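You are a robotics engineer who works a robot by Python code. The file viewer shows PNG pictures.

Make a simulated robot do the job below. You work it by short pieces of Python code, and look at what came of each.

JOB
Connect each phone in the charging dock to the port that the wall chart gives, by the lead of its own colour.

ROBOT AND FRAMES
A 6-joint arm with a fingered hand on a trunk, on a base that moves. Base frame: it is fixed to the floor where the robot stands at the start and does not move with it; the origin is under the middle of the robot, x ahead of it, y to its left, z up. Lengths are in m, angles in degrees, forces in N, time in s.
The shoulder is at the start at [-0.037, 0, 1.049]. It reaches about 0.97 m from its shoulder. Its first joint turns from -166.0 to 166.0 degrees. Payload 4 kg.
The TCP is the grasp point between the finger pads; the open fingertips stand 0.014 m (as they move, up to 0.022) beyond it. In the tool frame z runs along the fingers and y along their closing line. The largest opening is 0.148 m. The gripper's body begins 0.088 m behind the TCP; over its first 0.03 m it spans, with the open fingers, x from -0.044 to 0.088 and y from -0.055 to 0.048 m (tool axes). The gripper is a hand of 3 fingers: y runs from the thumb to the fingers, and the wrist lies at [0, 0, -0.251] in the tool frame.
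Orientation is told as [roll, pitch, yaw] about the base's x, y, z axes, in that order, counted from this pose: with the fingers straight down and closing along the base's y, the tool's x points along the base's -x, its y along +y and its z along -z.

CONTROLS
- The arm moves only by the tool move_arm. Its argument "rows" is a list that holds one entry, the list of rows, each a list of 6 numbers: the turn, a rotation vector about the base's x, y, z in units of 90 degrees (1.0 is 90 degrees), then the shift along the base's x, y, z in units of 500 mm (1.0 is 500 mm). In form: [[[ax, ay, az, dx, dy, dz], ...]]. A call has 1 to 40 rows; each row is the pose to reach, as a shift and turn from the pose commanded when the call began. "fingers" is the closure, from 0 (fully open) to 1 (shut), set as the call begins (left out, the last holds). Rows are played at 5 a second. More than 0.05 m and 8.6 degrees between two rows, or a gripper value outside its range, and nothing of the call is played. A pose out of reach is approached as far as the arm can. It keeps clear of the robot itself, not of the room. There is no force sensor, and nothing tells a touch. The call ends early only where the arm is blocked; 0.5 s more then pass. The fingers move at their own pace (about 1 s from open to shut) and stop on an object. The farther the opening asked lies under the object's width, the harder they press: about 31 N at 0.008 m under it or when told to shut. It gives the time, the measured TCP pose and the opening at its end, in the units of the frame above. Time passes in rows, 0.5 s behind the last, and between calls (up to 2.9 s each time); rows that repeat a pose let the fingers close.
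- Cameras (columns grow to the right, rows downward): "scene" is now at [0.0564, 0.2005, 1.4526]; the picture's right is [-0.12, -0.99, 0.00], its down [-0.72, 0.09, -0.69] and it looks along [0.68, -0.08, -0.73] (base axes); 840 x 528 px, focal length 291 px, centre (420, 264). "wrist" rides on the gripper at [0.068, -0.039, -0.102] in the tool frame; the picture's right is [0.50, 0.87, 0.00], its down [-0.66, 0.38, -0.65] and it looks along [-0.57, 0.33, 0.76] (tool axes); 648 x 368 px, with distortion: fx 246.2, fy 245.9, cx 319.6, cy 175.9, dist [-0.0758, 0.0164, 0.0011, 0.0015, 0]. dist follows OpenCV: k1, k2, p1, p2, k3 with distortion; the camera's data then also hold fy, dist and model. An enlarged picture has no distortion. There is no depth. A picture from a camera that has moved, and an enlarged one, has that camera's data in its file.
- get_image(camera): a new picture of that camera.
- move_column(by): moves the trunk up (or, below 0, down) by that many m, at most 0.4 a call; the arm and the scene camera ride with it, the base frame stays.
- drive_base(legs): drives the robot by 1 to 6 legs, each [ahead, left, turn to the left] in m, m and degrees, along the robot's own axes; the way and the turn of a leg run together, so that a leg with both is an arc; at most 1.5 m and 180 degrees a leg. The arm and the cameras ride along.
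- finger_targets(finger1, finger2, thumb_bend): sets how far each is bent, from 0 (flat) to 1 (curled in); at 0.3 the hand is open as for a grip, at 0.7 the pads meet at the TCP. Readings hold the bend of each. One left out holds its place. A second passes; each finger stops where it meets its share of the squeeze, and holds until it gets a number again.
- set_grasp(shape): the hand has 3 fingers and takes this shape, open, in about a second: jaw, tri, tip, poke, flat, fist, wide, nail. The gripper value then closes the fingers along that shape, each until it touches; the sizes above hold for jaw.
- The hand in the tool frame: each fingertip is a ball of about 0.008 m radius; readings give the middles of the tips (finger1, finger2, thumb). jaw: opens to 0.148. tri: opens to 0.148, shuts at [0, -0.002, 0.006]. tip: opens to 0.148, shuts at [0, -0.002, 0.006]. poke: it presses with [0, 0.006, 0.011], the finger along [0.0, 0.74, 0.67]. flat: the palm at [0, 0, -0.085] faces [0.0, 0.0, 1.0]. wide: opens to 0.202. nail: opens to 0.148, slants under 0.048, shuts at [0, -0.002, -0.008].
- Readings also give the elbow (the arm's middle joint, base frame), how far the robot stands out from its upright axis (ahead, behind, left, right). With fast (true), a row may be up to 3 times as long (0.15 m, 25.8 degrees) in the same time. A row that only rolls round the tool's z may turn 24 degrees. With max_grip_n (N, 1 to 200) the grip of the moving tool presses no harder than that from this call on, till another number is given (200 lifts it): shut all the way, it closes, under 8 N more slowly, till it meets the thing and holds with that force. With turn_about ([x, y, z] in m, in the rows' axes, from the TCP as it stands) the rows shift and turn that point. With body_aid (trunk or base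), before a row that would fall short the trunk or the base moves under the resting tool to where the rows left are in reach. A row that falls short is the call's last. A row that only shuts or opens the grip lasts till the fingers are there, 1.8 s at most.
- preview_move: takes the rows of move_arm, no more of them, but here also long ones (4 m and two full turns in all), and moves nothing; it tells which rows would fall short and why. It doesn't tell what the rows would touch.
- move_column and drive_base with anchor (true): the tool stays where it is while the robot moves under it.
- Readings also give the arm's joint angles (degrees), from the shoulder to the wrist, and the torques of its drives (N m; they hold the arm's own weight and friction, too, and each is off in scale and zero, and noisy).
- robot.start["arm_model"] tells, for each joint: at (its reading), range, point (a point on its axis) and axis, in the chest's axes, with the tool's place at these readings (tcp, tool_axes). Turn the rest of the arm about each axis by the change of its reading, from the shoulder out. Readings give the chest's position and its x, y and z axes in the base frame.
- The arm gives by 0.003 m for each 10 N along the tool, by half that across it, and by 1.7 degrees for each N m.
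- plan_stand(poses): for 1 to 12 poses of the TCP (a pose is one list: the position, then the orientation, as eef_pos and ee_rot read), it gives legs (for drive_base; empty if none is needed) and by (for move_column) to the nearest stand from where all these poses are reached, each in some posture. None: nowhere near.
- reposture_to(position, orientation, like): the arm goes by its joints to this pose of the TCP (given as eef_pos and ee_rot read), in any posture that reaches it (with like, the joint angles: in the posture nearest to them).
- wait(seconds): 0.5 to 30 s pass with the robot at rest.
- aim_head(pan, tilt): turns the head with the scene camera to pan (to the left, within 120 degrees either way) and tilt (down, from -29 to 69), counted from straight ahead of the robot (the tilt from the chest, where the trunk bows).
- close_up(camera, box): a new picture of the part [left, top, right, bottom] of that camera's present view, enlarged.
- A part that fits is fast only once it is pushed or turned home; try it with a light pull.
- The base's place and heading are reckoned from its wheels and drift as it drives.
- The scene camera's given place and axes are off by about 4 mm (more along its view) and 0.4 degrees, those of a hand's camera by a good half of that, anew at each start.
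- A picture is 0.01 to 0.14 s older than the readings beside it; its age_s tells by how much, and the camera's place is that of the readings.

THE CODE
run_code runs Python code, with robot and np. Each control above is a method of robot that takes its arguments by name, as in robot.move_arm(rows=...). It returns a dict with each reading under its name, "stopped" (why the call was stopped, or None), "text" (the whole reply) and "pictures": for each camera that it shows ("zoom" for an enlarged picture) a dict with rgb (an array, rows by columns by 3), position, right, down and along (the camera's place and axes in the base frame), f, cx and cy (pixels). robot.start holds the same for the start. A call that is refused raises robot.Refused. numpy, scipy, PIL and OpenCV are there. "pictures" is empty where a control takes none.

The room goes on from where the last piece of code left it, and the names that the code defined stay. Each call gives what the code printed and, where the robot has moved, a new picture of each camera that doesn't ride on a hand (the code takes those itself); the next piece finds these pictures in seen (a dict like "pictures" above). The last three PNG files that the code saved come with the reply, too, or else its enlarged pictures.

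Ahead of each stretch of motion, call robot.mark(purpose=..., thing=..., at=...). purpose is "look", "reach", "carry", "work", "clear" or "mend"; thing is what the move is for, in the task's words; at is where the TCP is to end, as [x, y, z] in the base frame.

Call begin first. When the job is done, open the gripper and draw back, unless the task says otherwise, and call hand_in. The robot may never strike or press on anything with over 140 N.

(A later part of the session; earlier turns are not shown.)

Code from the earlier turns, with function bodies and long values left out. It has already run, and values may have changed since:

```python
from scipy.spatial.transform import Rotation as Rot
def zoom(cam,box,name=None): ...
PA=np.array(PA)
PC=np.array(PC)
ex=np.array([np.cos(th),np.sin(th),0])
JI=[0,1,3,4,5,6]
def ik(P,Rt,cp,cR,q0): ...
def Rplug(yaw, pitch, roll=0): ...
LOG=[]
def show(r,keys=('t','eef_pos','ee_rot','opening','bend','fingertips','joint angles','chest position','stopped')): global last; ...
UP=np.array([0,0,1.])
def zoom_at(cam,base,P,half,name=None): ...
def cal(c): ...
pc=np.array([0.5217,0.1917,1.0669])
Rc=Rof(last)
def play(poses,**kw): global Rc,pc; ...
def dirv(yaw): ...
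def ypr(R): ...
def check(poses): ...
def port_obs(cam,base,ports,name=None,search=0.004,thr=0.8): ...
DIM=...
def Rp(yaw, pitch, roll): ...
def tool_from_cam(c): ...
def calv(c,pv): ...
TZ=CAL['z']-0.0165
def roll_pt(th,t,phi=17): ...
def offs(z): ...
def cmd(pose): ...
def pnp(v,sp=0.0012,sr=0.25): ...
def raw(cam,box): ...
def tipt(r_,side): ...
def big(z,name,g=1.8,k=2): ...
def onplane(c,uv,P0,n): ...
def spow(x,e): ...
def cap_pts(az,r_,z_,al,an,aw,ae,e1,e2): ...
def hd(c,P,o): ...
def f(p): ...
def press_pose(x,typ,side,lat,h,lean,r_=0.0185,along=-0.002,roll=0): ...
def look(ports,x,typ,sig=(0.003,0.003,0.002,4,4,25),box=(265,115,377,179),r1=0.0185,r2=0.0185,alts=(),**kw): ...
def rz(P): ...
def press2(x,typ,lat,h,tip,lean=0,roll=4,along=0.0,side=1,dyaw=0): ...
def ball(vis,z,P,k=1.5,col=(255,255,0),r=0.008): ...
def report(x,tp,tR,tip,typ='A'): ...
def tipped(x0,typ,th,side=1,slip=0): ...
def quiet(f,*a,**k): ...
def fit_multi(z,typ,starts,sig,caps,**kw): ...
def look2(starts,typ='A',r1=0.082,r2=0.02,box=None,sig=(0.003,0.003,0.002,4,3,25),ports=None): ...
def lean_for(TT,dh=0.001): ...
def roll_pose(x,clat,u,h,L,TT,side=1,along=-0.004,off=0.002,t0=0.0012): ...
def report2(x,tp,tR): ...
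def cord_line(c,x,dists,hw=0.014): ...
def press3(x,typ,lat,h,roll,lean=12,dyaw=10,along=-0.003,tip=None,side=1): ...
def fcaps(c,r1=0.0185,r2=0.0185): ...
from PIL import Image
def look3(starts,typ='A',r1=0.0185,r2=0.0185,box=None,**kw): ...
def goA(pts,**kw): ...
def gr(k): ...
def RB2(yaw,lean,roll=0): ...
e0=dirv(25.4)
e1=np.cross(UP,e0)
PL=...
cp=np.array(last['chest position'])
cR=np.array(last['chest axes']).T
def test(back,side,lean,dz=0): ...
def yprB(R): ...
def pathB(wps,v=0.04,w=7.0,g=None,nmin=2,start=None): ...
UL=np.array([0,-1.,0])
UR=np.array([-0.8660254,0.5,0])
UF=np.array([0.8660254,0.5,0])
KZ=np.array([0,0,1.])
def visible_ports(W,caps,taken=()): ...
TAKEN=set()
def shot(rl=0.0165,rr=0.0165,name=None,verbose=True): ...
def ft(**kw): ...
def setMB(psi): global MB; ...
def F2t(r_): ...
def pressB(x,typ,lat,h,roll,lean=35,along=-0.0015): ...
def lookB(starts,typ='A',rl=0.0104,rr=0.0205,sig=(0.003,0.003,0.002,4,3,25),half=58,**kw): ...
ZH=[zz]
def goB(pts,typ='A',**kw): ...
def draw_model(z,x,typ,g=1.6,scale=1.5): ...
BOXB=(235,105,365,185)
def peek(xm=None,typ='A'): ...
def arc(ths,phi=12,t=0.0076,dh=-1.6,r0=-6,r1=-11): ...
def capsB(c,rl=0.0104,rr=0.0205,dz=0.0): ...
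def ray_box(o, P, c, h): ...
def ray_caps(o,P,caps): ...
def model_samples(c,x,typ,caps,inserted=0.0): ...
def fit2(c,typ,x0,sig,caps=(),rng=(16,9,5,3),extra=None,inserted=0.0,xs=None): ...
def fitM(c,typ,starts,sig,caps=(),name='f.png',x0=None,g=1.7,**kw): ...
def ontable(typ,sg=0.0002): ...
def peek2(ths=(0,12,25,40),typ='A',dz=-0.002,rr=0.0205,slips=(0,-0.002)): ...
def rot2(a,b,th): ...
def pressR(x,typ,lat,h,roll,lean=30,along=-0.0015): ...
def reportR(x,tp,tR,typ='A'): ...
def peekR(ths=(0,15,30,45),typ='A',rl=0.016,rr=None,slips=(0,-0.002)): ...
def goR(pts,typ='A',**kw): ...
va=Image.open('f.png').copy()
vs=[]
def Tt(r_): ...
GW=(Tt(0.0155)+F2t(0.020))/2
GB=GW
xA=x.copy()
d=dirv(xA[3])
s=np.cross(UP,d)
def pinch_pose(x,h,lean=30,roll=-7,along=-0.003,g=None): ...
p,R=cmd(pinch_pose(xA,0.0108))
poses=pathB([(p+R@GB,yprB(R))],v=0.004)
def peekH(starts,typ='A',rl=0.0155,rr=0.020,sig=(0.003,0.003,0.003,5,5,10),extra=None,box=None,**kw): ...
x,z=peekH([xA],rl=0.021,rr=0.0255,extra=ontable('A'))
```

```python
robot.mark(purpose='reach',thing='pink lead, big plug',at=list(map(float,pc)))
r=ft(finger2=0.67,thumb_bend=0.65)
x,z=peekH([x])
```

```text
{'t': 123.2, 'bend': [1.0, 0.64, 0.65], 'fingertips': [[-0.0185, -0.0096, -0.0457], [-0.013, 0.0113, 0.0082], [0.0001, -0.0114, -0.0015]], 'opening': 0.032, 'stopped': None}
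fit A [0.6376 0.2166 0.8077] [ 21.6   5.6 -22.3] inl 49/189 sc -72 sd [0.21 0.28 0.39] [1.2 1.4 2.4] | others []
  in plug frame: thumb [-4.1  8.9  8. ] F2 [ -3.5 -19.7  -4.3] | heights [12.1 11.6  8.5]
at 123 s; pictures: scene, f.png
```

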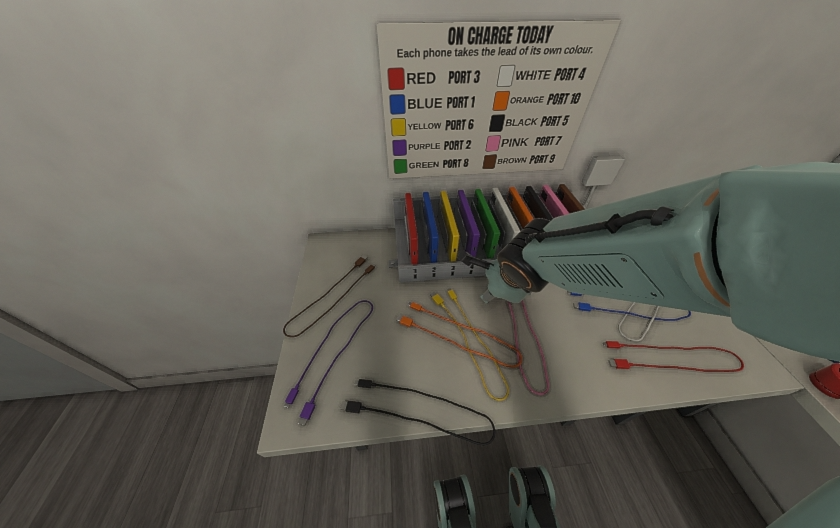

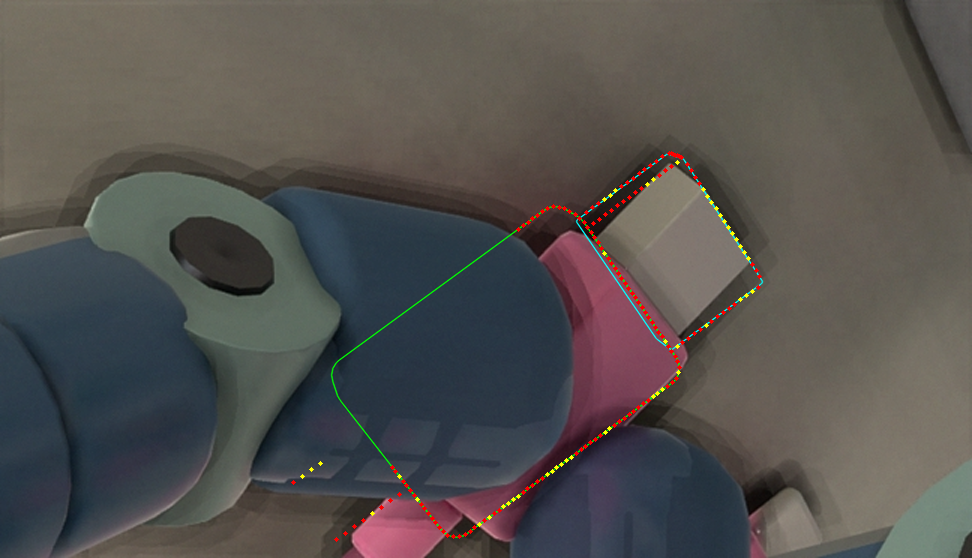

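```python
def capsT(c,tips):
    # masks from measured fingertip readings
    tp,tR=tool_from_cam(c);F,T=np.array(tips[1]),np.array(tips[2]);rl=-T[1];rr=np.hypot(F[0],F[1])
    caps=capsB(c,rl=rl,rr=rr,dz=T[2])
    dF=tR@(F-F2t(rr)-KZ*0.0006);a,b,r_=caps[3];caps[3]=(a+dF,b+dF*0.7,r_)
    return caps
def fitH(z,typ,starts,sig=(0.004,0.004,0.004,10,10,20),extra=None,tips=None,**kw):
    tips=np.array(last['fingertips'] if tips is None else tips);tp,tR=tool_from_cam(z)
    x,vis=fitM(z,typ,starts,sig,capsT(z,tips),extra=extra,**kw);Rl=Rp(*x[3:6])
    T=tp+tR@(tips[2]+[0,0,0.0004]);F=tp+tR@(tips[1]-[0,0,0.0006])
    print('  in plug frame: thumb',np.round(Rl.T@(T-x[:3])*1e3,1),'F2',np.round(Rl.T@(F-x[:3])*1e3,1),'dist',round(np.linalg.norm(T-F)*1e3,1),'| heights',np.round((np.array([T[2],F[2],x[2]])-TZ)*1e3,1))
    return x
st=[]
for th in (0,12,24):
    for dy in (8,16):
        for sl in (0,0.002):
            q=tipped(xA,'A',th,side=-1,slip=sl);q[3]+=dy;st.append(q)
x=fitH(z,'A',st,rng=(24,12,6,3))
```

```text
fit A [0.6412 0.2115 0.8047] [29.1 -0.4 15.1] inl 129/138 sc 93 sd [0.1  0.14 0.2 ] [0.2 0.3 0.5] | others [(93, 15), (93, 15), (93, 15)]
  in plug frame: thumb [-3.1 16.8  5.4] F2 [ -2.1 -10.6   9.2] dist 27.6 | heights [15.1 11.7  5.5]
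at 123 s; pictures: f.png
```

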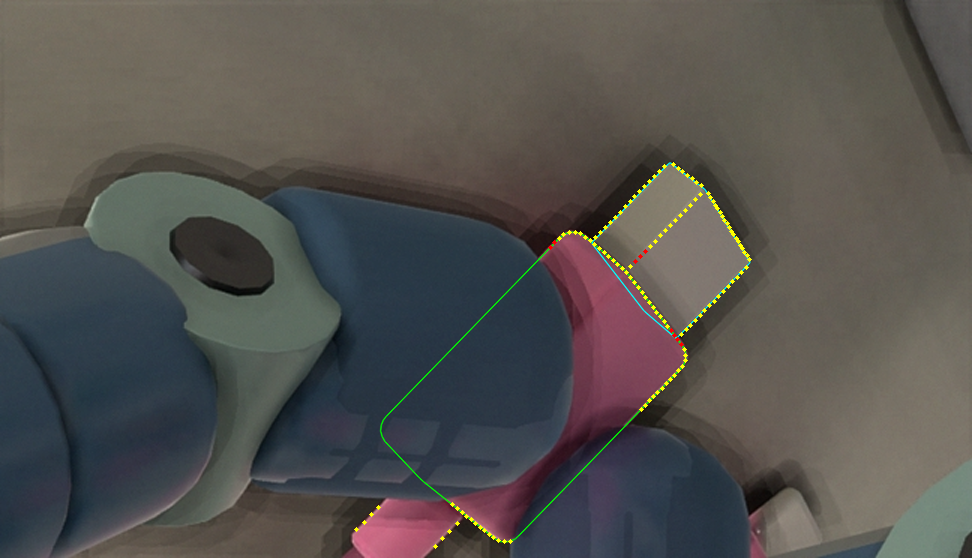

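```python
r=ft(finger2=0.61,thumb_bend=0.605)
q=x.copy();q[5]=0;q[2]=TZ+0.0037
W,pv=shot(verbose=False);z=calv(zoom('wrist',BOXB),pv);ZH.append(z)
x=fitH(z,'A',[q,np.r_[q[:3],24,0,0],np.r_[q[:2]+s[:2]*0.002,q[2],26,0,0]],extra=ontable('A'),rng=(24,12,6,3))
```

```text
{'t': 124.5, 'bend': [1.0, 0.63, 0.61], 'fingertips': [[-0.0185, -0.0096, -0.0457], [-0.016, 0.0123, 0.0083], [0.0, -0.0186, -0.0012]], 'opening': 0.0344, 'stopped': None}
fit A [0.6395 0.2132 0.8029] [22.8 -0.7 -0.6] inl 180/194 sc 141 sd [0.06 0.08 0.12] [0.2 0.3 0.5] | others [(141, -1), (141, -1)]
  in plug frame: thumb [-6.7 18.2  7.6] F2 [ -1.6 -17.3   6.1] dist 35.8 | heights [11.2 10.   3.7]
at 124 s; pictures: scene, f.png
```

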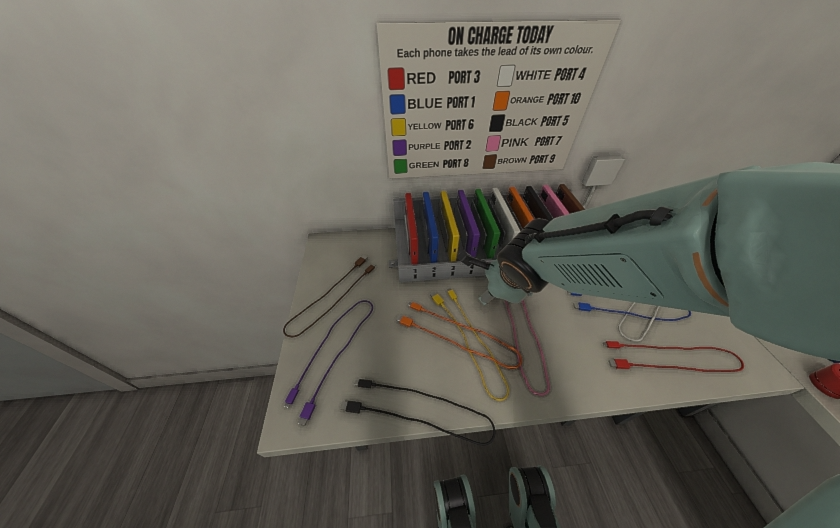

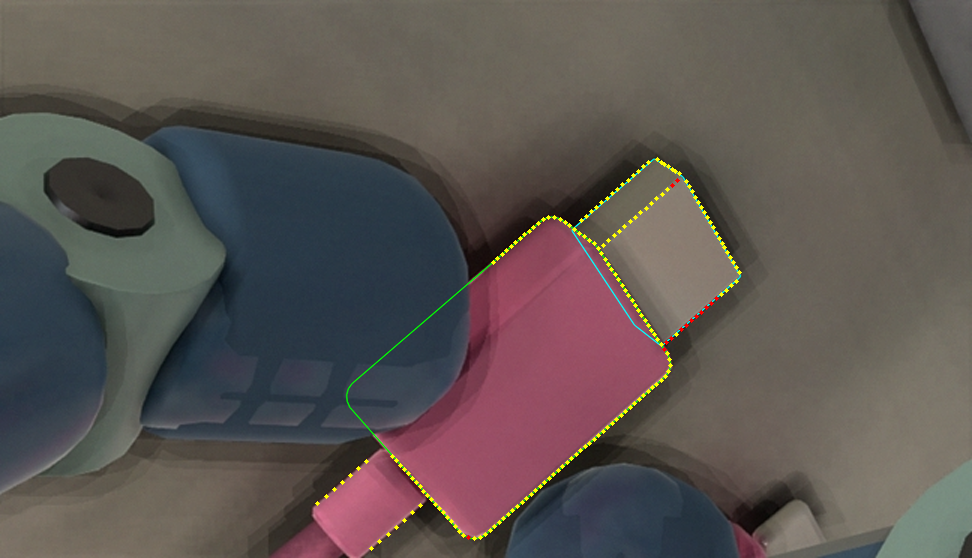

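```python
def frame_from(T,F):
    l=(T-F)/np.linalg.norm(T-F);z_=KZ-l*(KZ@l);z_/=np.linalg.norm(z_)
    return np.stack([l,np.cross(z_,l),z_],1)
TW=np.array([0,-0.015,0.0002]);FW=np.array([-0.0165,0.0108,0.0062])
MBW=frame_from(TW,FW);GW=(TW+FW)/2;MB=MBW;GB=GW
print(np.round(MB,3),yprB(Rc))
xA=x.copy();xA[4:]=0;xA[2]=TZ+0.0037;d=dirv(xA[3]);s=np.cross(UP,d);dp,dR=offs(z)
def thumb_pose(x,typ,gap,h,lean=30,roll=-3,along=-0.003,T=None):
    R=RB2(x[3],lean,roll);d=dirv(x[3]);s=np.cross(UP,d)
    P=np.r_[x[:2],TZ+h]+d*along+s*(DIM[typ]['W']/2+0.008+gap)
    return P-R@(TW if T is None else T),R
p,R=cmd(thumb_pose(xA,'A',0.0008,0.0093))
poses=pathB([((pc+Rc@GB+p+R@GB)/2+UP*0.003,(yprB(Rc)+yprB(R))/2),(p+R@GB,yprB(R))],v=0.003);check(poses)
robot.mark(purpose='reach',thing='pink lead, big plug',at=list(map(float,p)))
r=play(poses)
r=ft(thumb_bend=0.628)
def peekF(starts,typ='A',box=None,**kw):
    W,pv=shot(verbose=False);z=calv(zoom('wrist',box or BOXB),pv);ZH.append(z)
    return fitH(z,typ,starts,**kw),z
x,z=peekF([xA],extra=ontable('A'))
```

```text
[[ 0.529  0.842  0.104]
 [-0.827  0.539 -0.162]
 [-0.192  0.     0.981]] [24.9528 29.3545  2.1361]
rows 4 end [ -7.  -3. 127. -56.  24. 117.] min|J5| 20 max step [2. 1. 0. 7. 2. 7.] ikerr 0.0
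{'t': 125.8, 'eef_pos': [0.6411, 0.2162, 0.8164], 'fingertips': [[-0.0185, -0.0096, -0.0457], [-0.0206, 0.0122, 0.0062], [0.0005, -0.018, -0.002]], 'joint angles': [-7.6, -3.1, 0.0, 127.0, -55.9, 24.4, 117.1], 'joint torques': [1.01, -11.84, -0.61, -6.28, -0.28, -0.09, 0.18], 'stopped': None}
  err mm [-0.8 -0.3  0.6] deg [-0.07 -0.03 -0.03]
{'t': 126.7, 'bend': [1.0, 0.61, 0.63], 'fingertips': [[-0.0185, -0.0096, -0.0457], [-0.0206, 0.0122, 0.0062], [0.0003, -0.0153, -0.0014]], 'opening': 0.0339, 'stopped': None}
fit A [0.6395 0.2141 0.8029] [22.1 -0.6 -0.6] inl 154/181 sc 109 sd [0.06 0.11 0.12] [0.3 0.3 0.4] | others []
  in plug frame: thumb [-3.4 15.7  6.7] F2 [ -5.6 -19.4   6.8] dist 35.2 | heights [10.2 10.8  3.7]
at 127 s; pictures: scene, f.png
```

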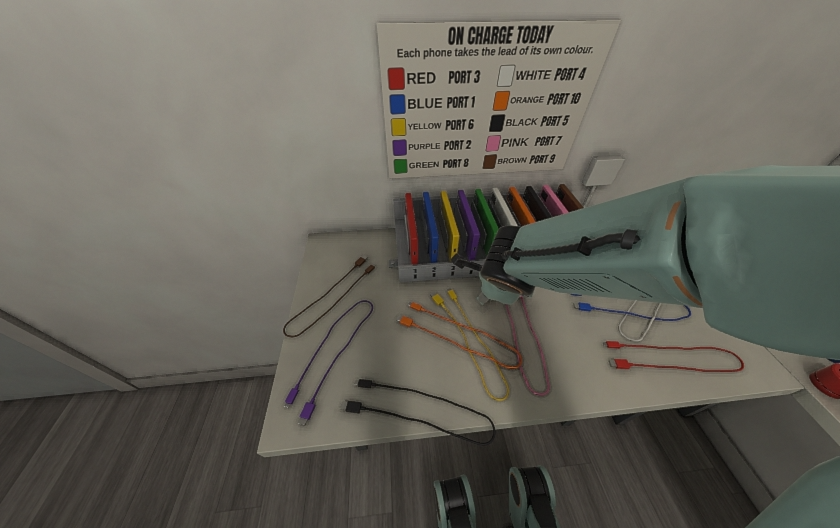

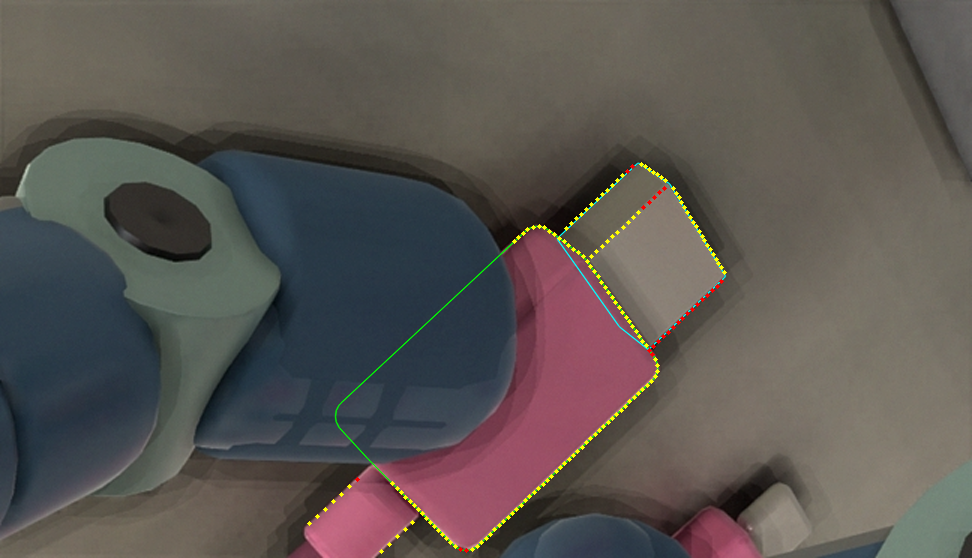

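```python
r=ft(finger2=0.675)
x,z=peekF([x,np.r_[x[:3],x[3]+4,0,6],np.r_[x[:3],x[3]-4,0,-6]])
```

```text
{'t': 127.9, 'bend': [1.0, 0.69, 0.6], 'fingertips': [[-0.0185, -0.0096, -0.0457], [-0.0079, 0.0071, 0.0048], [-0.0002, -0.0181, -0.0039]], 'opening': 0.0315, 'stopped': None}
fit A [0.6397 0.2159 0.8038] [  7.9 -14.2  11.7] inl 27/133 sc -63 sd [0.59 0.82 1.03] [1.2 1.1 1.4] | others [(-64, 15), (-65, 11)]
  in plug frame: thumb [-12.   15.    0.4] F2 [ 0.8 -6.9 11. ] dist 27.5 | heights [11.  13.6  4.6]
at 128 s; pictures: scene, f.png
```

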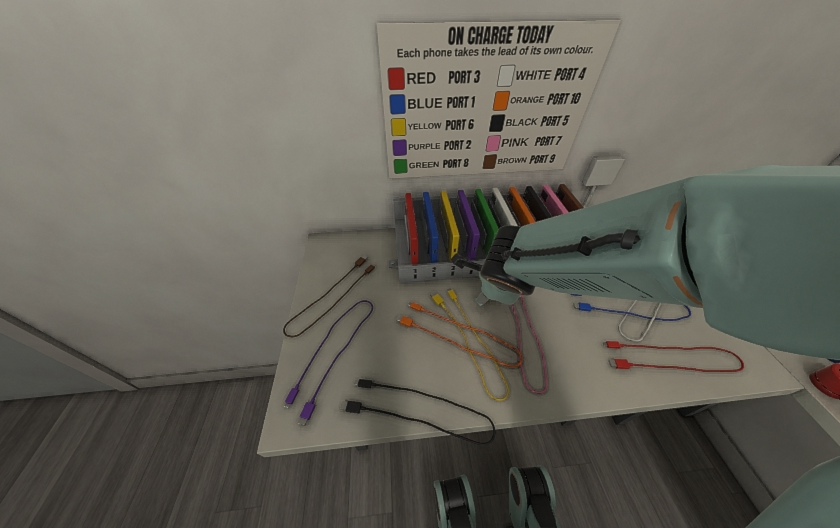

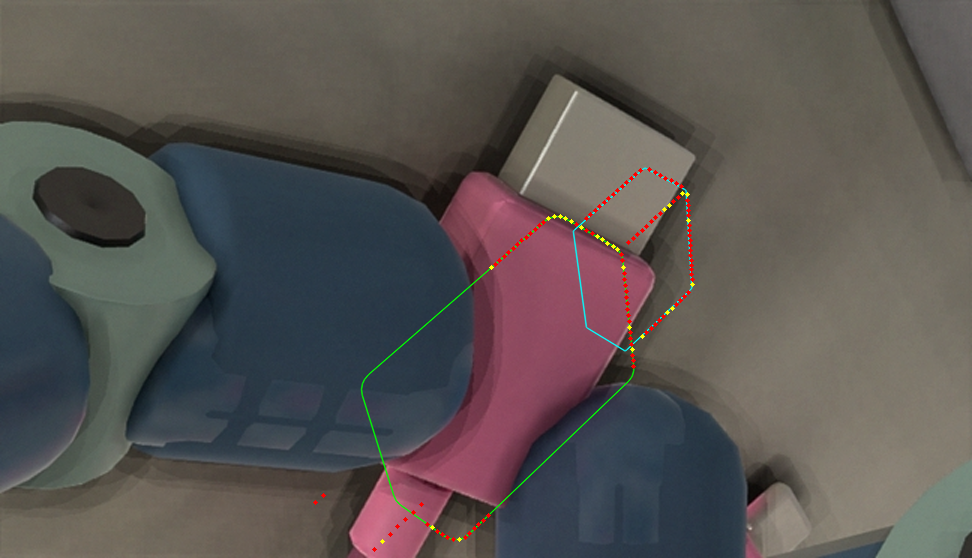

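```python
st=[np.r_[xA[:3]+s*l+UP*0.001,xA[3]+dy,0,ro] for l in (0.003,0.006) for dy in (20,30) for ro in (-12,0)]
x=fitH(z,'A',st,rng=(24,12,6,3))
print(last['text'])
```

```text
fit A [0.6392 0.2195 0.8041] [ 44.   -1.8 -12.1] inl 158/158 sc 132 sd [0.07 0.1  0.13] [0.3 0.4 0.7] | others [(132, -12), (131, -12), (131, -12)]
  in plug frame: thumb [-2.5 13.7  9. ] F2 [ -5.2 -13.4   5.8] dist 27.5 | heights [11.  13.6  4.9]
t: 127.9
eef_pos: [0.6412, 0.2161, 0.8164]
ee_rot: [28.4, 17.8, -122.6]
opening: 0.0315
shape: fingers
bend: [1.0, 0.69, 0.6]
fingertips: [[-0.0185, -0.0096, -0.0457], [-0.0079, 0.0071, 0.0048], [-0.0002, -0.0181, -0.0039]]
joint angles: [-7.6, -3.1, 0.0, 127.0, -55.9, 24.3, 117.1]
joint torques: [0.82, -11.66, -0.48, -5.95, -0.26, -0.08, 0.19]
elbow: [0.2844, 0.0782, 1.2559]
trunk travel left (down, up): [-0.05, 0.267]
robot x, y, heading: [0.21, 0.0431, 24.7]
stands out: [0.485, 0.314, 0.344, 0.26]
chest position: [0.1642, 0.0212, 0.9016]
chest axes: [[0.8828, 0.4062, -0.2361], [-0.418, 0.9084, 0.0], [0.2145, 0.0987, 0.9717]]
head pan, tilt: [-6.8, 46.6]
at 128 s; pictures: f.png
```

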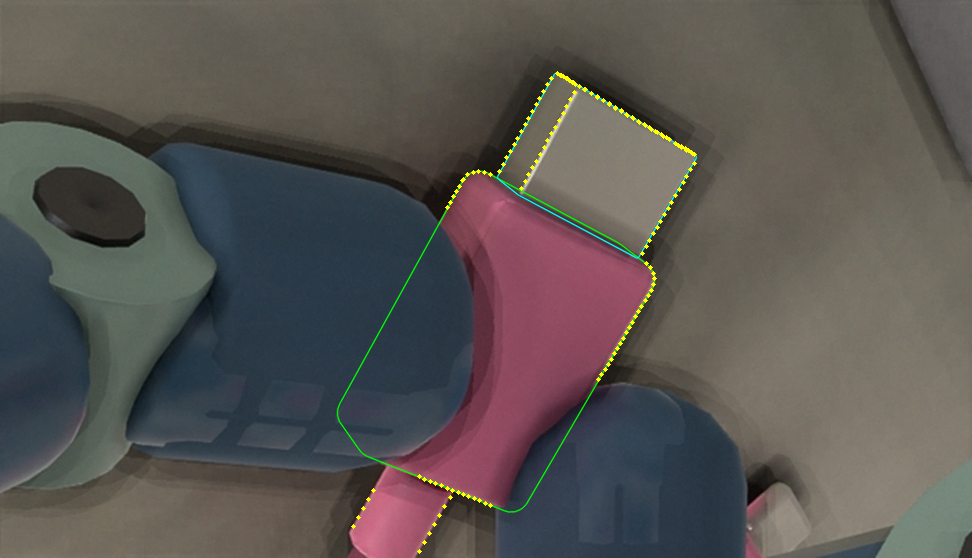

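```python
robot.mark(purpose='carry',thing='pink lead, big plug',at=list(map(float,pc+UP*0.015)))
r=play([(pc+UP*h,Rc) for h in (0.002,0.006,0.011,0.015)])
st=[np.r_[x[:3]+UP*0.015,x[3],pt,x[5]] for pt in (0,12,-12)]+[np.r_[x[:2],TZ+0.0037,x[3]+dy,0,0] for dy in (0,-10)]
x,z=peekF(st,rng=(24,12,6,3))
```

```text
{'t': 129.2, 'eef_pos': [0.641, 0.2176, 0.8309], 'fingertips': [[-0.0185, -0.0096, -0.0457], [-0.0111, 0.0065, 0.0057], [-0.0002, -0.0155, -0.001]], 'joint angles': [-7.7, -4.7, 0.0, 126.0, -51.6, 25.9, 112.4], 'joint torques': [0.79, -11.3, -0.37, -6.54, -0.26, -0.08, 0.21], 'stopped': None}
  err mm [-0.9  1.1  0.1] deg [ 0.02 -0.08 -0.03]
fit A [0.6381 0.2197 0.7976] [30.5 10.  27.8] inl 30/122 sc -53 sd [1.5  1.7  3.05] [1.3 1.6 1.2] | others [(-60, -3), (-83, -36), (-84, -15)]
  in plug frame: thumb [ 1.6 21.6 18.1] F2 [ 1.2  0.3 31.6] dist 25.2 | heights [24.3 26.2 -1.6]
at 129 s; pictures: scene, f.png
```

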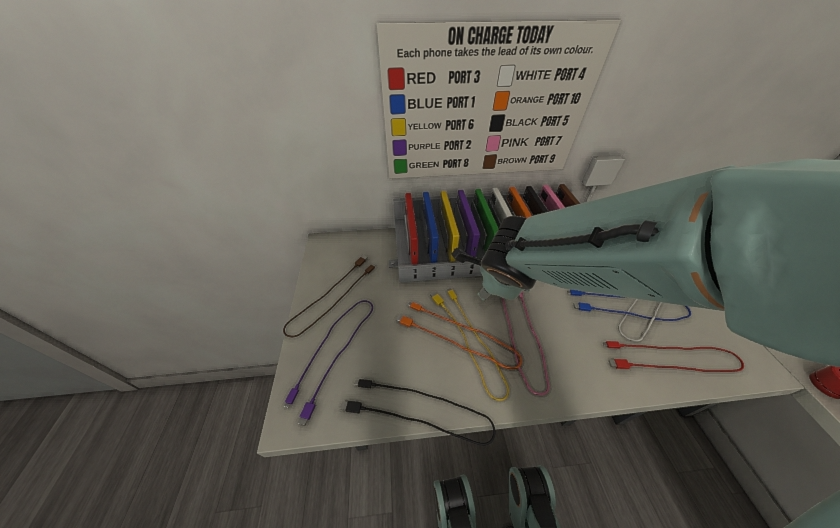

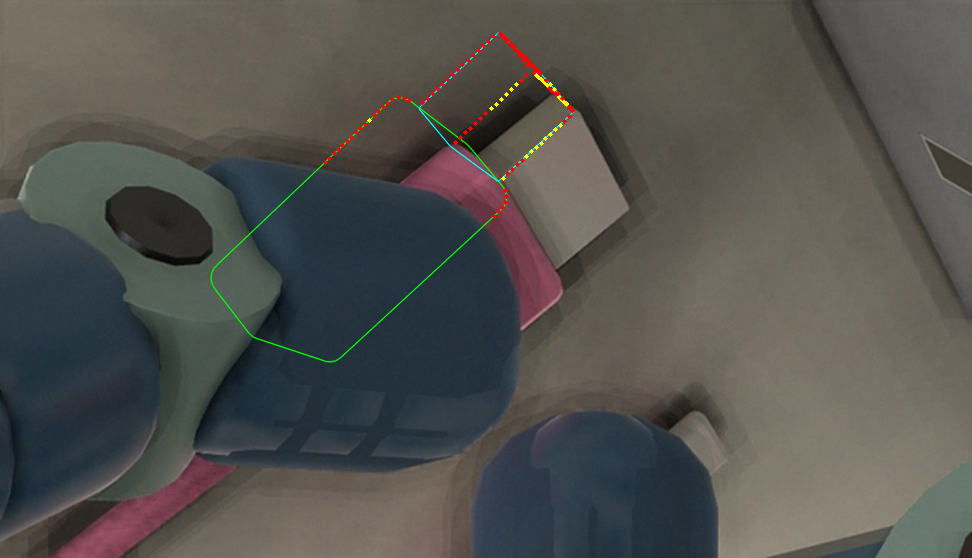

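```python
st=[np.r_[xA[:2]+s[:2]*l,TZ+0.0037,yw,0,0] for l in (0.003,0.006) for yw in (15,24)]
x=fitH(z,'A',st,extra=ontable('A'),rng=(24,12,6,3),name=None)
print(LOG[0]['chest position'],LOG[0]['chest axes'],LOG[0]['robot x, y, heading'])
MB3=np.array([[-1.,0,0],[0,-1,0],[0,0,1]]);G3=np.array([0,0.008,0.006])
def R3(yaw,lean,roll=0): return Rplug(yaw,lean,roll)@MB3.T
def all_ik(P,R,c,cR_):
    out=[]
    w=cR_.T@(P-R[:,2]*0.251-c);j1=-np.degrees(np.arctan2(w[1],w[0]-0.03))
    for j4,j5 in((0,40),(90,40),(-90,40),(0,-40),(90,-40),(-90,-40)):
        for j6 in(-120,0,120):
            q,e=ik(P,R,c,cR_,[j1,10,0,100,j4,j5,j6])
            if e<1e-3 and not any(abs(q[JI]-o).max()<2 for o in out): out.append(q[JI])
    return out
def stand(back=0,side=0,high=False):
    if not high: return cp-e0*back+e1*side,cR
    Rz=Rot.from_euler('z',24.7,degrees=True).as_matrix()
    return np.array([0.21,0.0431,0])+Rz@np.array(LOG[0]['chest position'])-e0*back+e1*side,Rz@np.array(LOG[0]['chest axes']).T
def test3(items,st_):
    for n,P,a in items:
        R=R3(*a);o=all_ik(P-R@G3,R,*st_);print('  ',n,[np.round(q).astype(int).tolist() for q in o])
items=[('A%d'%(k+1),PA[k]-ex*0.015,(24.2,35,0)) for k in (0,4,9)]+[('C%d r%d'%(k+1,ro),PC[k]-ex*0.015,(24.2,50,ro)) for k in (0,9) for ro in (90,-90)]+[(n,e0*v[0][0]+e1*v[0][1]+UP*0.81,(v[0][2]+25.4,50,0)) for n,v in PL.items()]
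items+=[('edge y%.2f h%d'%(e,hd),e0*0.41+e1*e+UP*0.803,(25.4+hd,50,-70*np.sign(hd))) for e in (0.25,-0.3) for hd in (90,-90)]
print('low');test3(items,stand());print('high');test3(items,stand(high=True))
```

```text
fit A [0.6392 0.2155 0.8031] [17.7 -1.5 -0.2] inl 105/114 sc 78 sd [0.11 0.15 0.23] [0.3 0.5 0.6] | others [(14, -14), (10, -22), (7, -22)]
  in plug frame: thumb [-5.6 14.  20.4] F2 [ -0.8 -10.6  22.3] dist 25.2 | heights [24.3 26.2  3.9]
[-0.0504, 0.0002, 0.9016] [[0.9718, 0.0, -0.236], [0.0, 1.0, 0.0], [0.236, 0.0, 0.9718]] [-0.0021, -0.001, -0.1]
low
   A1 [[-26, 3, 119, -59, 23, -105], [-26, 3, 119, 121, -23, 75]]
   A5 []
   A10 [[33, 6, 115, -120, -28, -80], [33, 6, 115, 60, 28, 100]]
   C1 r90 [[2, 14, 138, -42, -80, -80], [2, 14, 138, 138, 80, 100]]
   C1 r-90 [[-46, 29, 111, -99, 96, -121], [-46, 29, 111, 81, -96, 59]]
   C10 r90 [[50, 33, 104, -83, -98, -55], [50, 33, 104, 97, 98, 125]]
   C10 r-90 [[8, 14, 138, -146, 77, -96], [8, 14, 138, 34, -77, 84]]
   brown [[-44, 35, 77, -67, 68, -67], [-44, 35, 77, 113, -67, 113]]
   purple [[-34, 25, 94, -147, -83, -137], [-34, 25, 94, 33, 83, 43]]
   black []
   orange [[-5, -2, 137, -85, -37, -137], [-5, -2, 137, 95, 37, 43]]
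   yellow [[-9, -5, 141, -27, -20, -165], [-9, -5, 141, 153, 20, 15]]
   pink [[-2, -6, 143, -155, 21, -16], [-2, -6, 143, 25, -21, 164]]
   blue [[47, 23, 100, -129, -86, -144], [47, 23, 100, 50, 86, 36]]
   red [[57, 19, 112, 40, 89, 20], [57, 19, 112, -140, -89, -160]]
   green []
   white [[35, 14, 114, -125, 11, -36], [35, 14, 114, 55, -11, 144]]
   edge y0.25 h90 []
   edge y0.25 h-90 [[-83, 42, 105, -51, 108, 60], [-83, 42, 105, 129, -108, -120]]
   edge y-0.30 h90 [[80, 37, 116, 50, 103, -65], [80, 37, 116, -130, -103, 115]]
   edge y-0.30 h-90 []
high
   A1 [[-26, 3, 119, -59, 23, -105], [-26, 3, 119, 121, -23, 75]]
   A5 []
   A10 [[33, 6, 115, -120, -28, -80], [33, 6, 115, 60, 28, 100]]
   C1 r90 [[2, 14, 138, -42, -80, -80], [2, 14, 138, 138, 80, 100]]
   C1 r-90 [[-46, 29, 111, -99, 96, -121], [-46, 29, 111, 81, -96, 59]]
   C10 r90 [[51, 33, 103, -83, -98, -55], [51, 33, 104, 97, 98, 125]]
   C10 r-90 [[8, 14, 138, -146, 77, -96], [8, 14, 138, 34, -77, 84]]
   brown [[-44, 35, 77, -67, 67, -67], [-44, 35, 78, 113, -67, 113]]
   purple [[-34, 25, 94, -147, -83, -137], [-34, 25, 94, 33, 83, 43]]
   black []
   orange [[-5, -2, 137, -85, -37, -137], [-5, -2, 137, 95, 37, 43]]
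   yellow [[-9, -5, 141, -27, -20, -165], [-9, -5, 141, 153, 20, 15]]
   pink [[-2, -6, 143, -156, 21, -16], [-2, -6, 143, 24, -21, 164]]
   blue [[48, 23, 100, -130, -86, -144], [48, 23, 100, 50, 86, 36]]
   red [[58, 19, 112, 39, 89, 20], [58, 19, 112, -141, -89, -160]]
   green []
   white [[35, 14, 114, -126, 11, -36], [35, 14, 114, 54, -11, 144]]
   edge y0.25 h90 []
   edge y0.25 h-90 [[-83, 42, 105, -51, 108, 60], [-83, 42, 105, 129, -108, -120]]
   edge y-0.30 h90 [[81, 37, 116, 50, 103, -65], [80, 37, 116, -130, -103, 115]]
   edge y-0.30 h-90 []
at 129 s; pictures: none, as the robot has not moved
```

```python
xA=x.copy();xA[4:]=0;xA[2]=TZ+0.0037;d=dirv(xA[3]);s=np.cross(UP,d);dp,dR=offs(z)
MB=np.eye(3);GW=np.array([0,0.009,0.0055]);GB=GW
H=np.r_[xA[:2],TZ]-d*0.008+UP*0.04
poses=pathB([(H,(xA[3],22,0))],v=0.015);check(poses)
robot.mark(purpose='mend',thing='pink lead, big plug',at=list(map(float,poses[-1][0])))
r=play(poses)
r=ft(finger1=0.6,finger2=0.6,thumb_bend=0.55)
r=ft(finger1=0.6,finger2=0.6,thumb_bend=1.0)
UF1=UF;UF2=UR
def capsT(c,tips):
    tp,tR=tool_from_cam(c);caps=[];tips=np.array(tips)
    for u,F in((UF1,tips[0]),(UF2,tips[1])):
        r_=F@u;dF=F-(u*r_+KZ*0.006);I=lambda a:np.interp(r_,[0.008,0.0188,0.043,0.082],a)
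        t=u*(r_+0.0012)+KZ*0.0058+dF;d_=u*I([0.025,0.0348,0.0557,0.0765])+KZ*I([-0.010,-0.0112,-0.0129,-0.0168])+dF*0.7;p=u*I([0.042,0.048,0.061,0.0646])+KZ*I([-0.039,-0.0413,-0.0465,-0.049])
        caps+=[(t,d_,0.0108),(d_,p,0.012),(p,u*0.033-KZ*0.095,0.014)]
    caps+=[(np.array([0,0.028,-0.038]),np.array([0,0.0056,-0.035]),0.0112),(np.array([0,0.0056,-0.035]),np.array([0,-0.027,-0.041]),0.012),(np.array([0,-0.027,-0.041]),np.array([0,-0.035,-0.095]),0.014)]
    return [(tp+tR@a,tp+tR@b,r) for a,b,r in caps]
def shot(name=None,verbose=False):
    W=robot.get_image(camera='wrist')['pictures']['wrist']
    ports=visible_ports(W,capsT(cal(W),last['fingertips']),TAKEN)
    v=port_obs('wrist',W,ports,name) if ports else dict(obs=[])
    if len(v['obs'])>=2:
        pv,txt=quiet(pnp,v)
        if verbose: print(txt.strip(),[o[0]+str(o[1]+1) for o in v['obs']])
    else: pv=np.zeros(6);print('no ports in view')
    return W,pv
def fitH(z,typ,starts,sig=(0.004,0.004,0.004,10,10,20),extra=None,tips=None,**kw):
    tips=np.array(last['fingertips'] if tips is None else tips);tp,tR=tool_from_cam(z)
    x,vis=fitM(z,typ,starts,sig,capsT(z,tips),extra=extra,**kw);Rl=Rp(*x[3:6])
    T=tp+tR@(tips[0]-[0,0,0.0005]);F=tp+tR@(tips[1]-[0,0,0.0005])
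    print('  in plug frame: F1',np.round(Rl.T@(T-x[:3])*1e3,1),'F2',np.round(Rl.T@(F-x[:3])*1e3,1),'dist',round(np.linalg.norm(T-F)*1e3,1),'| heights',np.round((np.array([T[2],F[2],x[2]])-TZ)*1e3,1))
    return x
def peekF(starts,typ='A',half=62,verbose=False,**kw):
    W,pv=shot(verbose=verbose);z=calv(zoom_at('wrist',calv(W,pv),np.mean([q[:3] for q in starts],0),half),pv);ZH.append(z)
    return fitH(z,typ,starts,**kw),z
r=ft(finger1=0.615,finger2=0.615,thumb_bend=1.0)
x,z=peekF([xA],extra=ontable('A'),verbose=True)
```

```text
rows 11 end [  2.  -7. 123.  -4.  29.   8.] min|J5| 23 max step [ 2.  1.  1.  9.  1. 16.] ikerr 0.0
{'t': 131.7, 'eef_pos': [0.6204, 0.2102, 0.8414], 'fingertips': [[-0.0185, -0.0096, -0.0457], [-0.0111, 0.0065, 0.0057], [-0.0002, -0.0165, -0.0016]], 'joint angles': [1.3, -7.3, 0.0, 122.8, -3.6, 29.0, 8.6], 'joint torques': [1.25, -11.68, -0.36, -6.62, 0.1, -0.3, 0.13], 'stopped': None}
  err mm [-1.2  0.3  0.5] deg [ 0.06  0.13 -0.04]
{'t': 133.0, 'bend': [0.7, 0.6, 0.56], 'fingertips': [[0.0127, 0.0077, -0.0045], [-0.0224, 0.0133, 0.0062], [0.0001, -0.0265, -0.0001]], 'opening': 0.0216, 'stopped': None}
{'t': 134.3, 'bend': [0.6, 0.6, 1.0], 'fingertips': [[0.0226, 0.0129, 0.0053], [-0.0224, 0.0133, 0.0062], [0.0001, 0.0281, -0.0381]], 'opening': 0.0361, 'stopped': None}
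{'t': 135.4, 'bend': [0.61, 0.61, 1.0], 'fingertips': [[0.0222, 0.0118, 0.0062], [-0.021, 0.0122, 0.0061], [-0.0004, 0.0277, -0.0394]], 'opening': 0.0375, 'stopped': None}
pnp n 5 rms mm 0.032 pv [ 0.61 -1.25 -0.66] [ 0.03 -0.07 -0.03] ['A4', 'A6', 'C4', 'C7', 'C8']
fit A [0.6385 0.2151 0.8031] [18.  -0.2 -0.3] inl 155/158 sc 141 sd [0.14 0.05 0.15] [0.2 0.3 0.4] | others []
  in plug frame: F1 [-5.5 24.3 36.4] F2 [ -5.4 -18.9  36.2] dist 43.2 | heights [40.1 40.2  3.9]
at 135 s; pictures: scene, f.png
```

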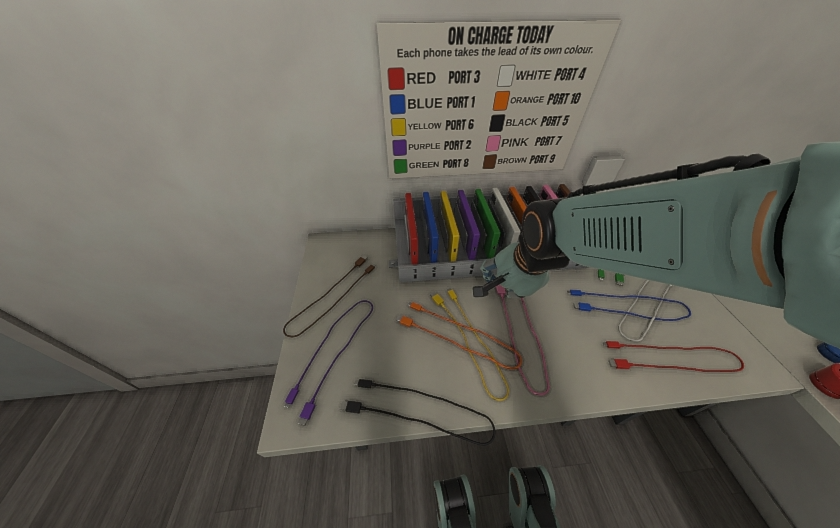

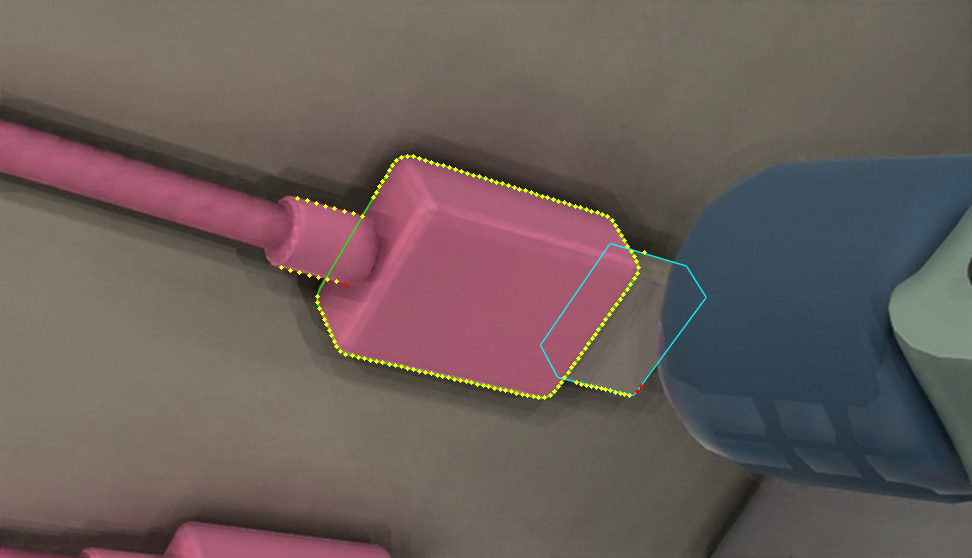

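```python
xA=x.copy();xA[4:]=0;xA[2]=TZ+0.0037;d=dirv(xA[3]);s=np.cross(UP,d);dp,dR=offs(z)
p,R=cmd(pinch_pose(xA,0.0108,lean=22,roll=0,along=-0.0035))
poses=pathB([(p+R@GB+UP*0.012,yprB(R)),(p+R@GB,yprB(R))],v=0.012);check(poses)
robot.mark(purpose='reach',thing='pink lead, big plug',at=list(map(float,p)))
r=play(poses)
x,z=peekF([xA],extra=ontable('A'),name='f0.png')
r=ft(finger1=0.672,finger2=0.672)
x,z=peekF([x,np.r_[x[:3],x[3]+5,0,8],np.r_[x[:3],x[3]-5,0,-8]],rng=(24,12,6,3))
```

```text
rows 5 end [  2.  -4. 124.  -4.  24.   8.] min|J5| 24 max step [0. 1. 1. 0. 1. 0.] ikerr 0.0
{'t': 136.8, 'eef_pos': [0.627, 0.2094, 0.8126], 'fingertips': [[0.0222, 0.0118, 0.0062], [-0.021, 0.0122, 0.0061], [0.0, 0.0297, -0.0391]], 'joint angles': [1.6, -4.0, 0.0, 124.1, -4.5, 24.4, 8.7], 'joint torques': [0.52, -11.73, -0.29, -6.6, 0.0, -0.34, 0.12], 'stopped': None}
  err mm [0.1 0.4 0.1] deg [-0.22  0.07  0.17]
fit A [0.6381 0.2152 0.8031] [17.8 -0.6  0.2] inl 146/157 sc 117 sd [0.18 0.07 0.15] [0.2 0.2 0.4] | others []
  in plug frame: F1 [-0.4 21.7  7.4] F2 [  0.3 -21.5   8.1] dist 43.2 | heights [11.4 11.9  3.9]
{'t': 138.0, 'bend': [0.67, 0.66, 1.0], 'fingertips': [[0.0127, 0.0063, 0.0059], [-0.0134, 0.0058, 0.0073], [0.0, 0.0297, -0.0391]], 'opening': 0.0373, 'stopped': None}
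fit A [0.6365 0.2147 0.8032] [19.3  0.3  0.9] inl 58/59 sc 53 sd [0.39 0.19 0.37] [0.3 0.5 0.9] | others [(53, 1), (53, 1)]
  in plug frame: F1 [-3.3 12.6  7.2] F2 [ -3.7 -13.5   6.3] dist 26.1 | heights [11.5 10.1  4. ]
at 138 s; pictures: scene, f0.png, f.png
```

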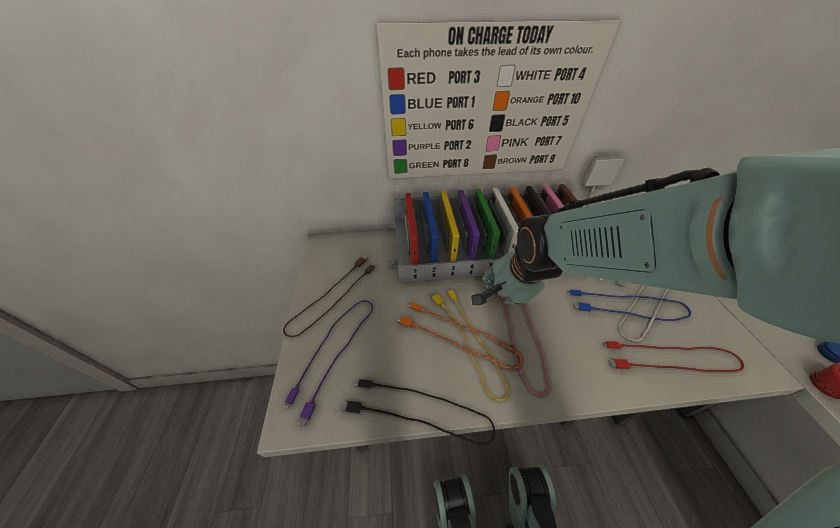

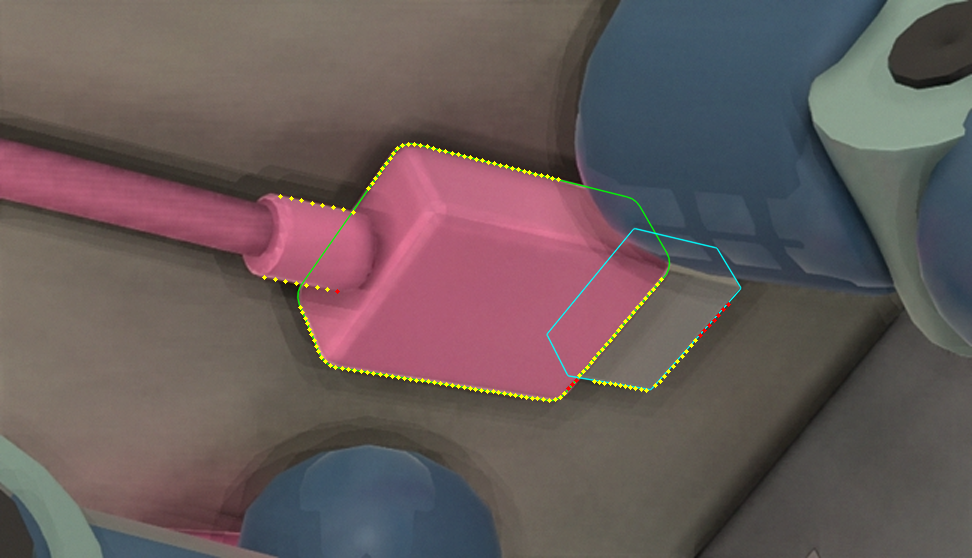

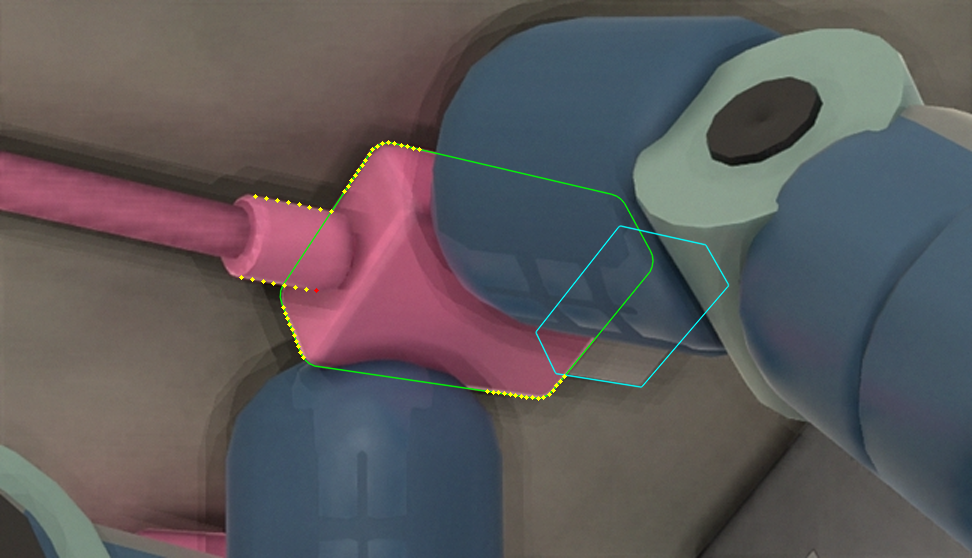

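```python
robot.mark(purpose='carry',thing='pink lead, big plug',at=list(map(float,pc+UP*0.025)))
r=play([(pc+UP*h,Rc) for h in (0.002,0.006,0.013,0.021,0.025)])
st=[np.r_[x[:3]+UP*0.025,x[3],pt,x[5]] for pt in (0,12,-12)]+[np.r_[x[:2],TZ+0.0037,x[3],0,0]]
x,z=peekF(st,rng=(24,12,6,3))
W=robot.get_image(camera='wrist')['pictures']['wrist']
Image.fromarray(np.clip(W['rgb']*1.5,0,255).astype(np.uint8)).resize((1296,736),Image.LANCZOS).save('w.png')
```

```text
{'t': 139.4, 'eef_pos': [0.6258, 0.2089, 0.8373], 'fingertips': [[0.0106, 0.003, 0.005], [-0.0123, 0.0049, 0.0063], [0.0, 0.0297, -0.0391]], 'joint angles': [1.6, -6.4, 0.0, 122.3, -3.9, 28.7, 8.1], 'joint torques': [0.94, -11.94, -0.5, -7.16, 0.07, -0.25, 0.14], 'stopped': None}
  err mm [-1.1 -0.1 -0.2] deg [-0.1   0.01  0.17]
fit A [0.6369 0.2142 0.8289] [ 19.  -11.6   1.2] inl 4/13 sc -3 sd [3.65 3.46 2.69] [ 8.   6.5 20. ] | others [(-29, -18), (-42, -5), (-77, -38)]
  in plug frame: F1 [-8.3 11.   3.2] F2 [ -6.3 -11.9   3.7] dist 23.0 | heights [34.8 34.4 29.7]
at 139 s; pictures: scene, f.png, w.png
```

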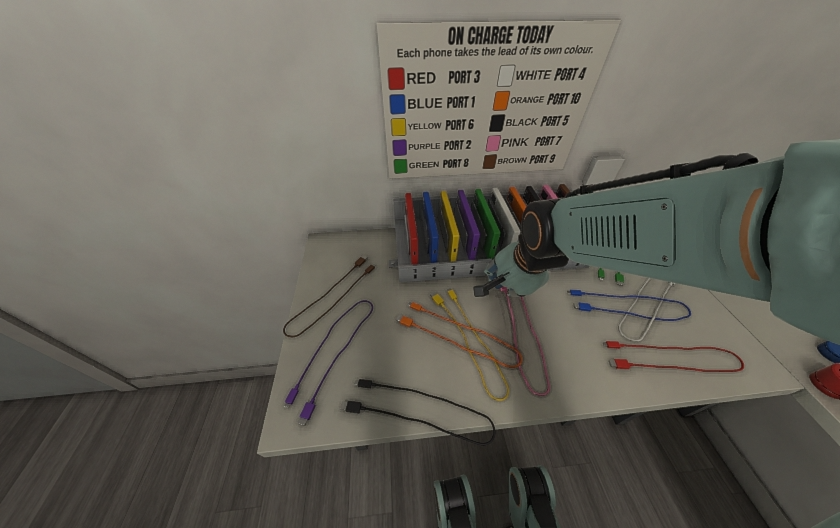

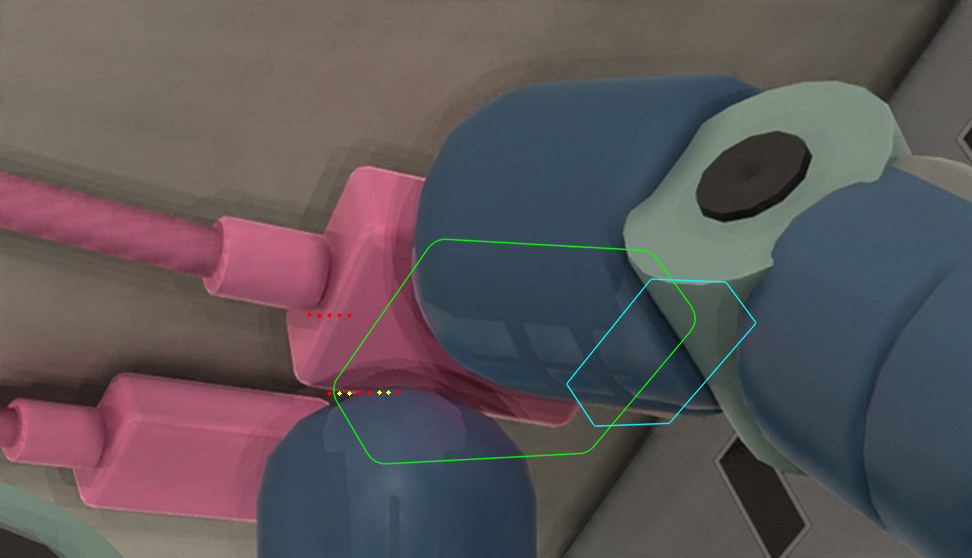

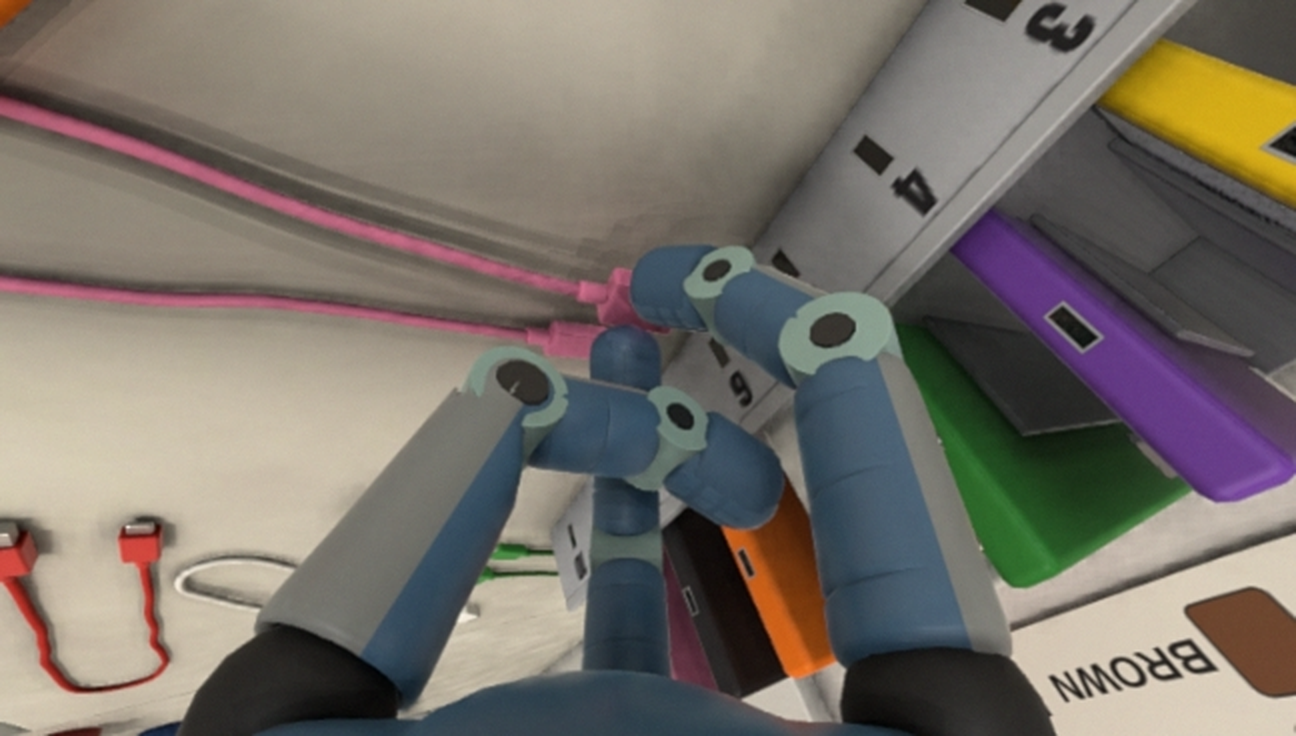

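```python
x1=x.copy()
st=[np.r_[xA[:2]-d[:2]*a,TZ+h,xA[3],pt,ro] for a in (0.003,0.006) for h in (0.022,0.026) for pt in (0,10) for ro in (-8,8)]
x=fitH(z,'A',st,rng=(30,15,7,3))
```

```text
fit A [0.6345 0.2134 0.8242] [27.   9.5  2.2] inl 47/47 sc 45 sd [0.81 0.44 0.88] [0.7 1.1 1.7] | others [(45, 2), (45, 2), (44, 2)]
  in plug frame: F1 [-1.7 12.   9.8] F2 [ -3.  -11.   10.5] dist 23.0 | heights [34.8 34.4 25. ]
at 139 s; pictures: f.png
```

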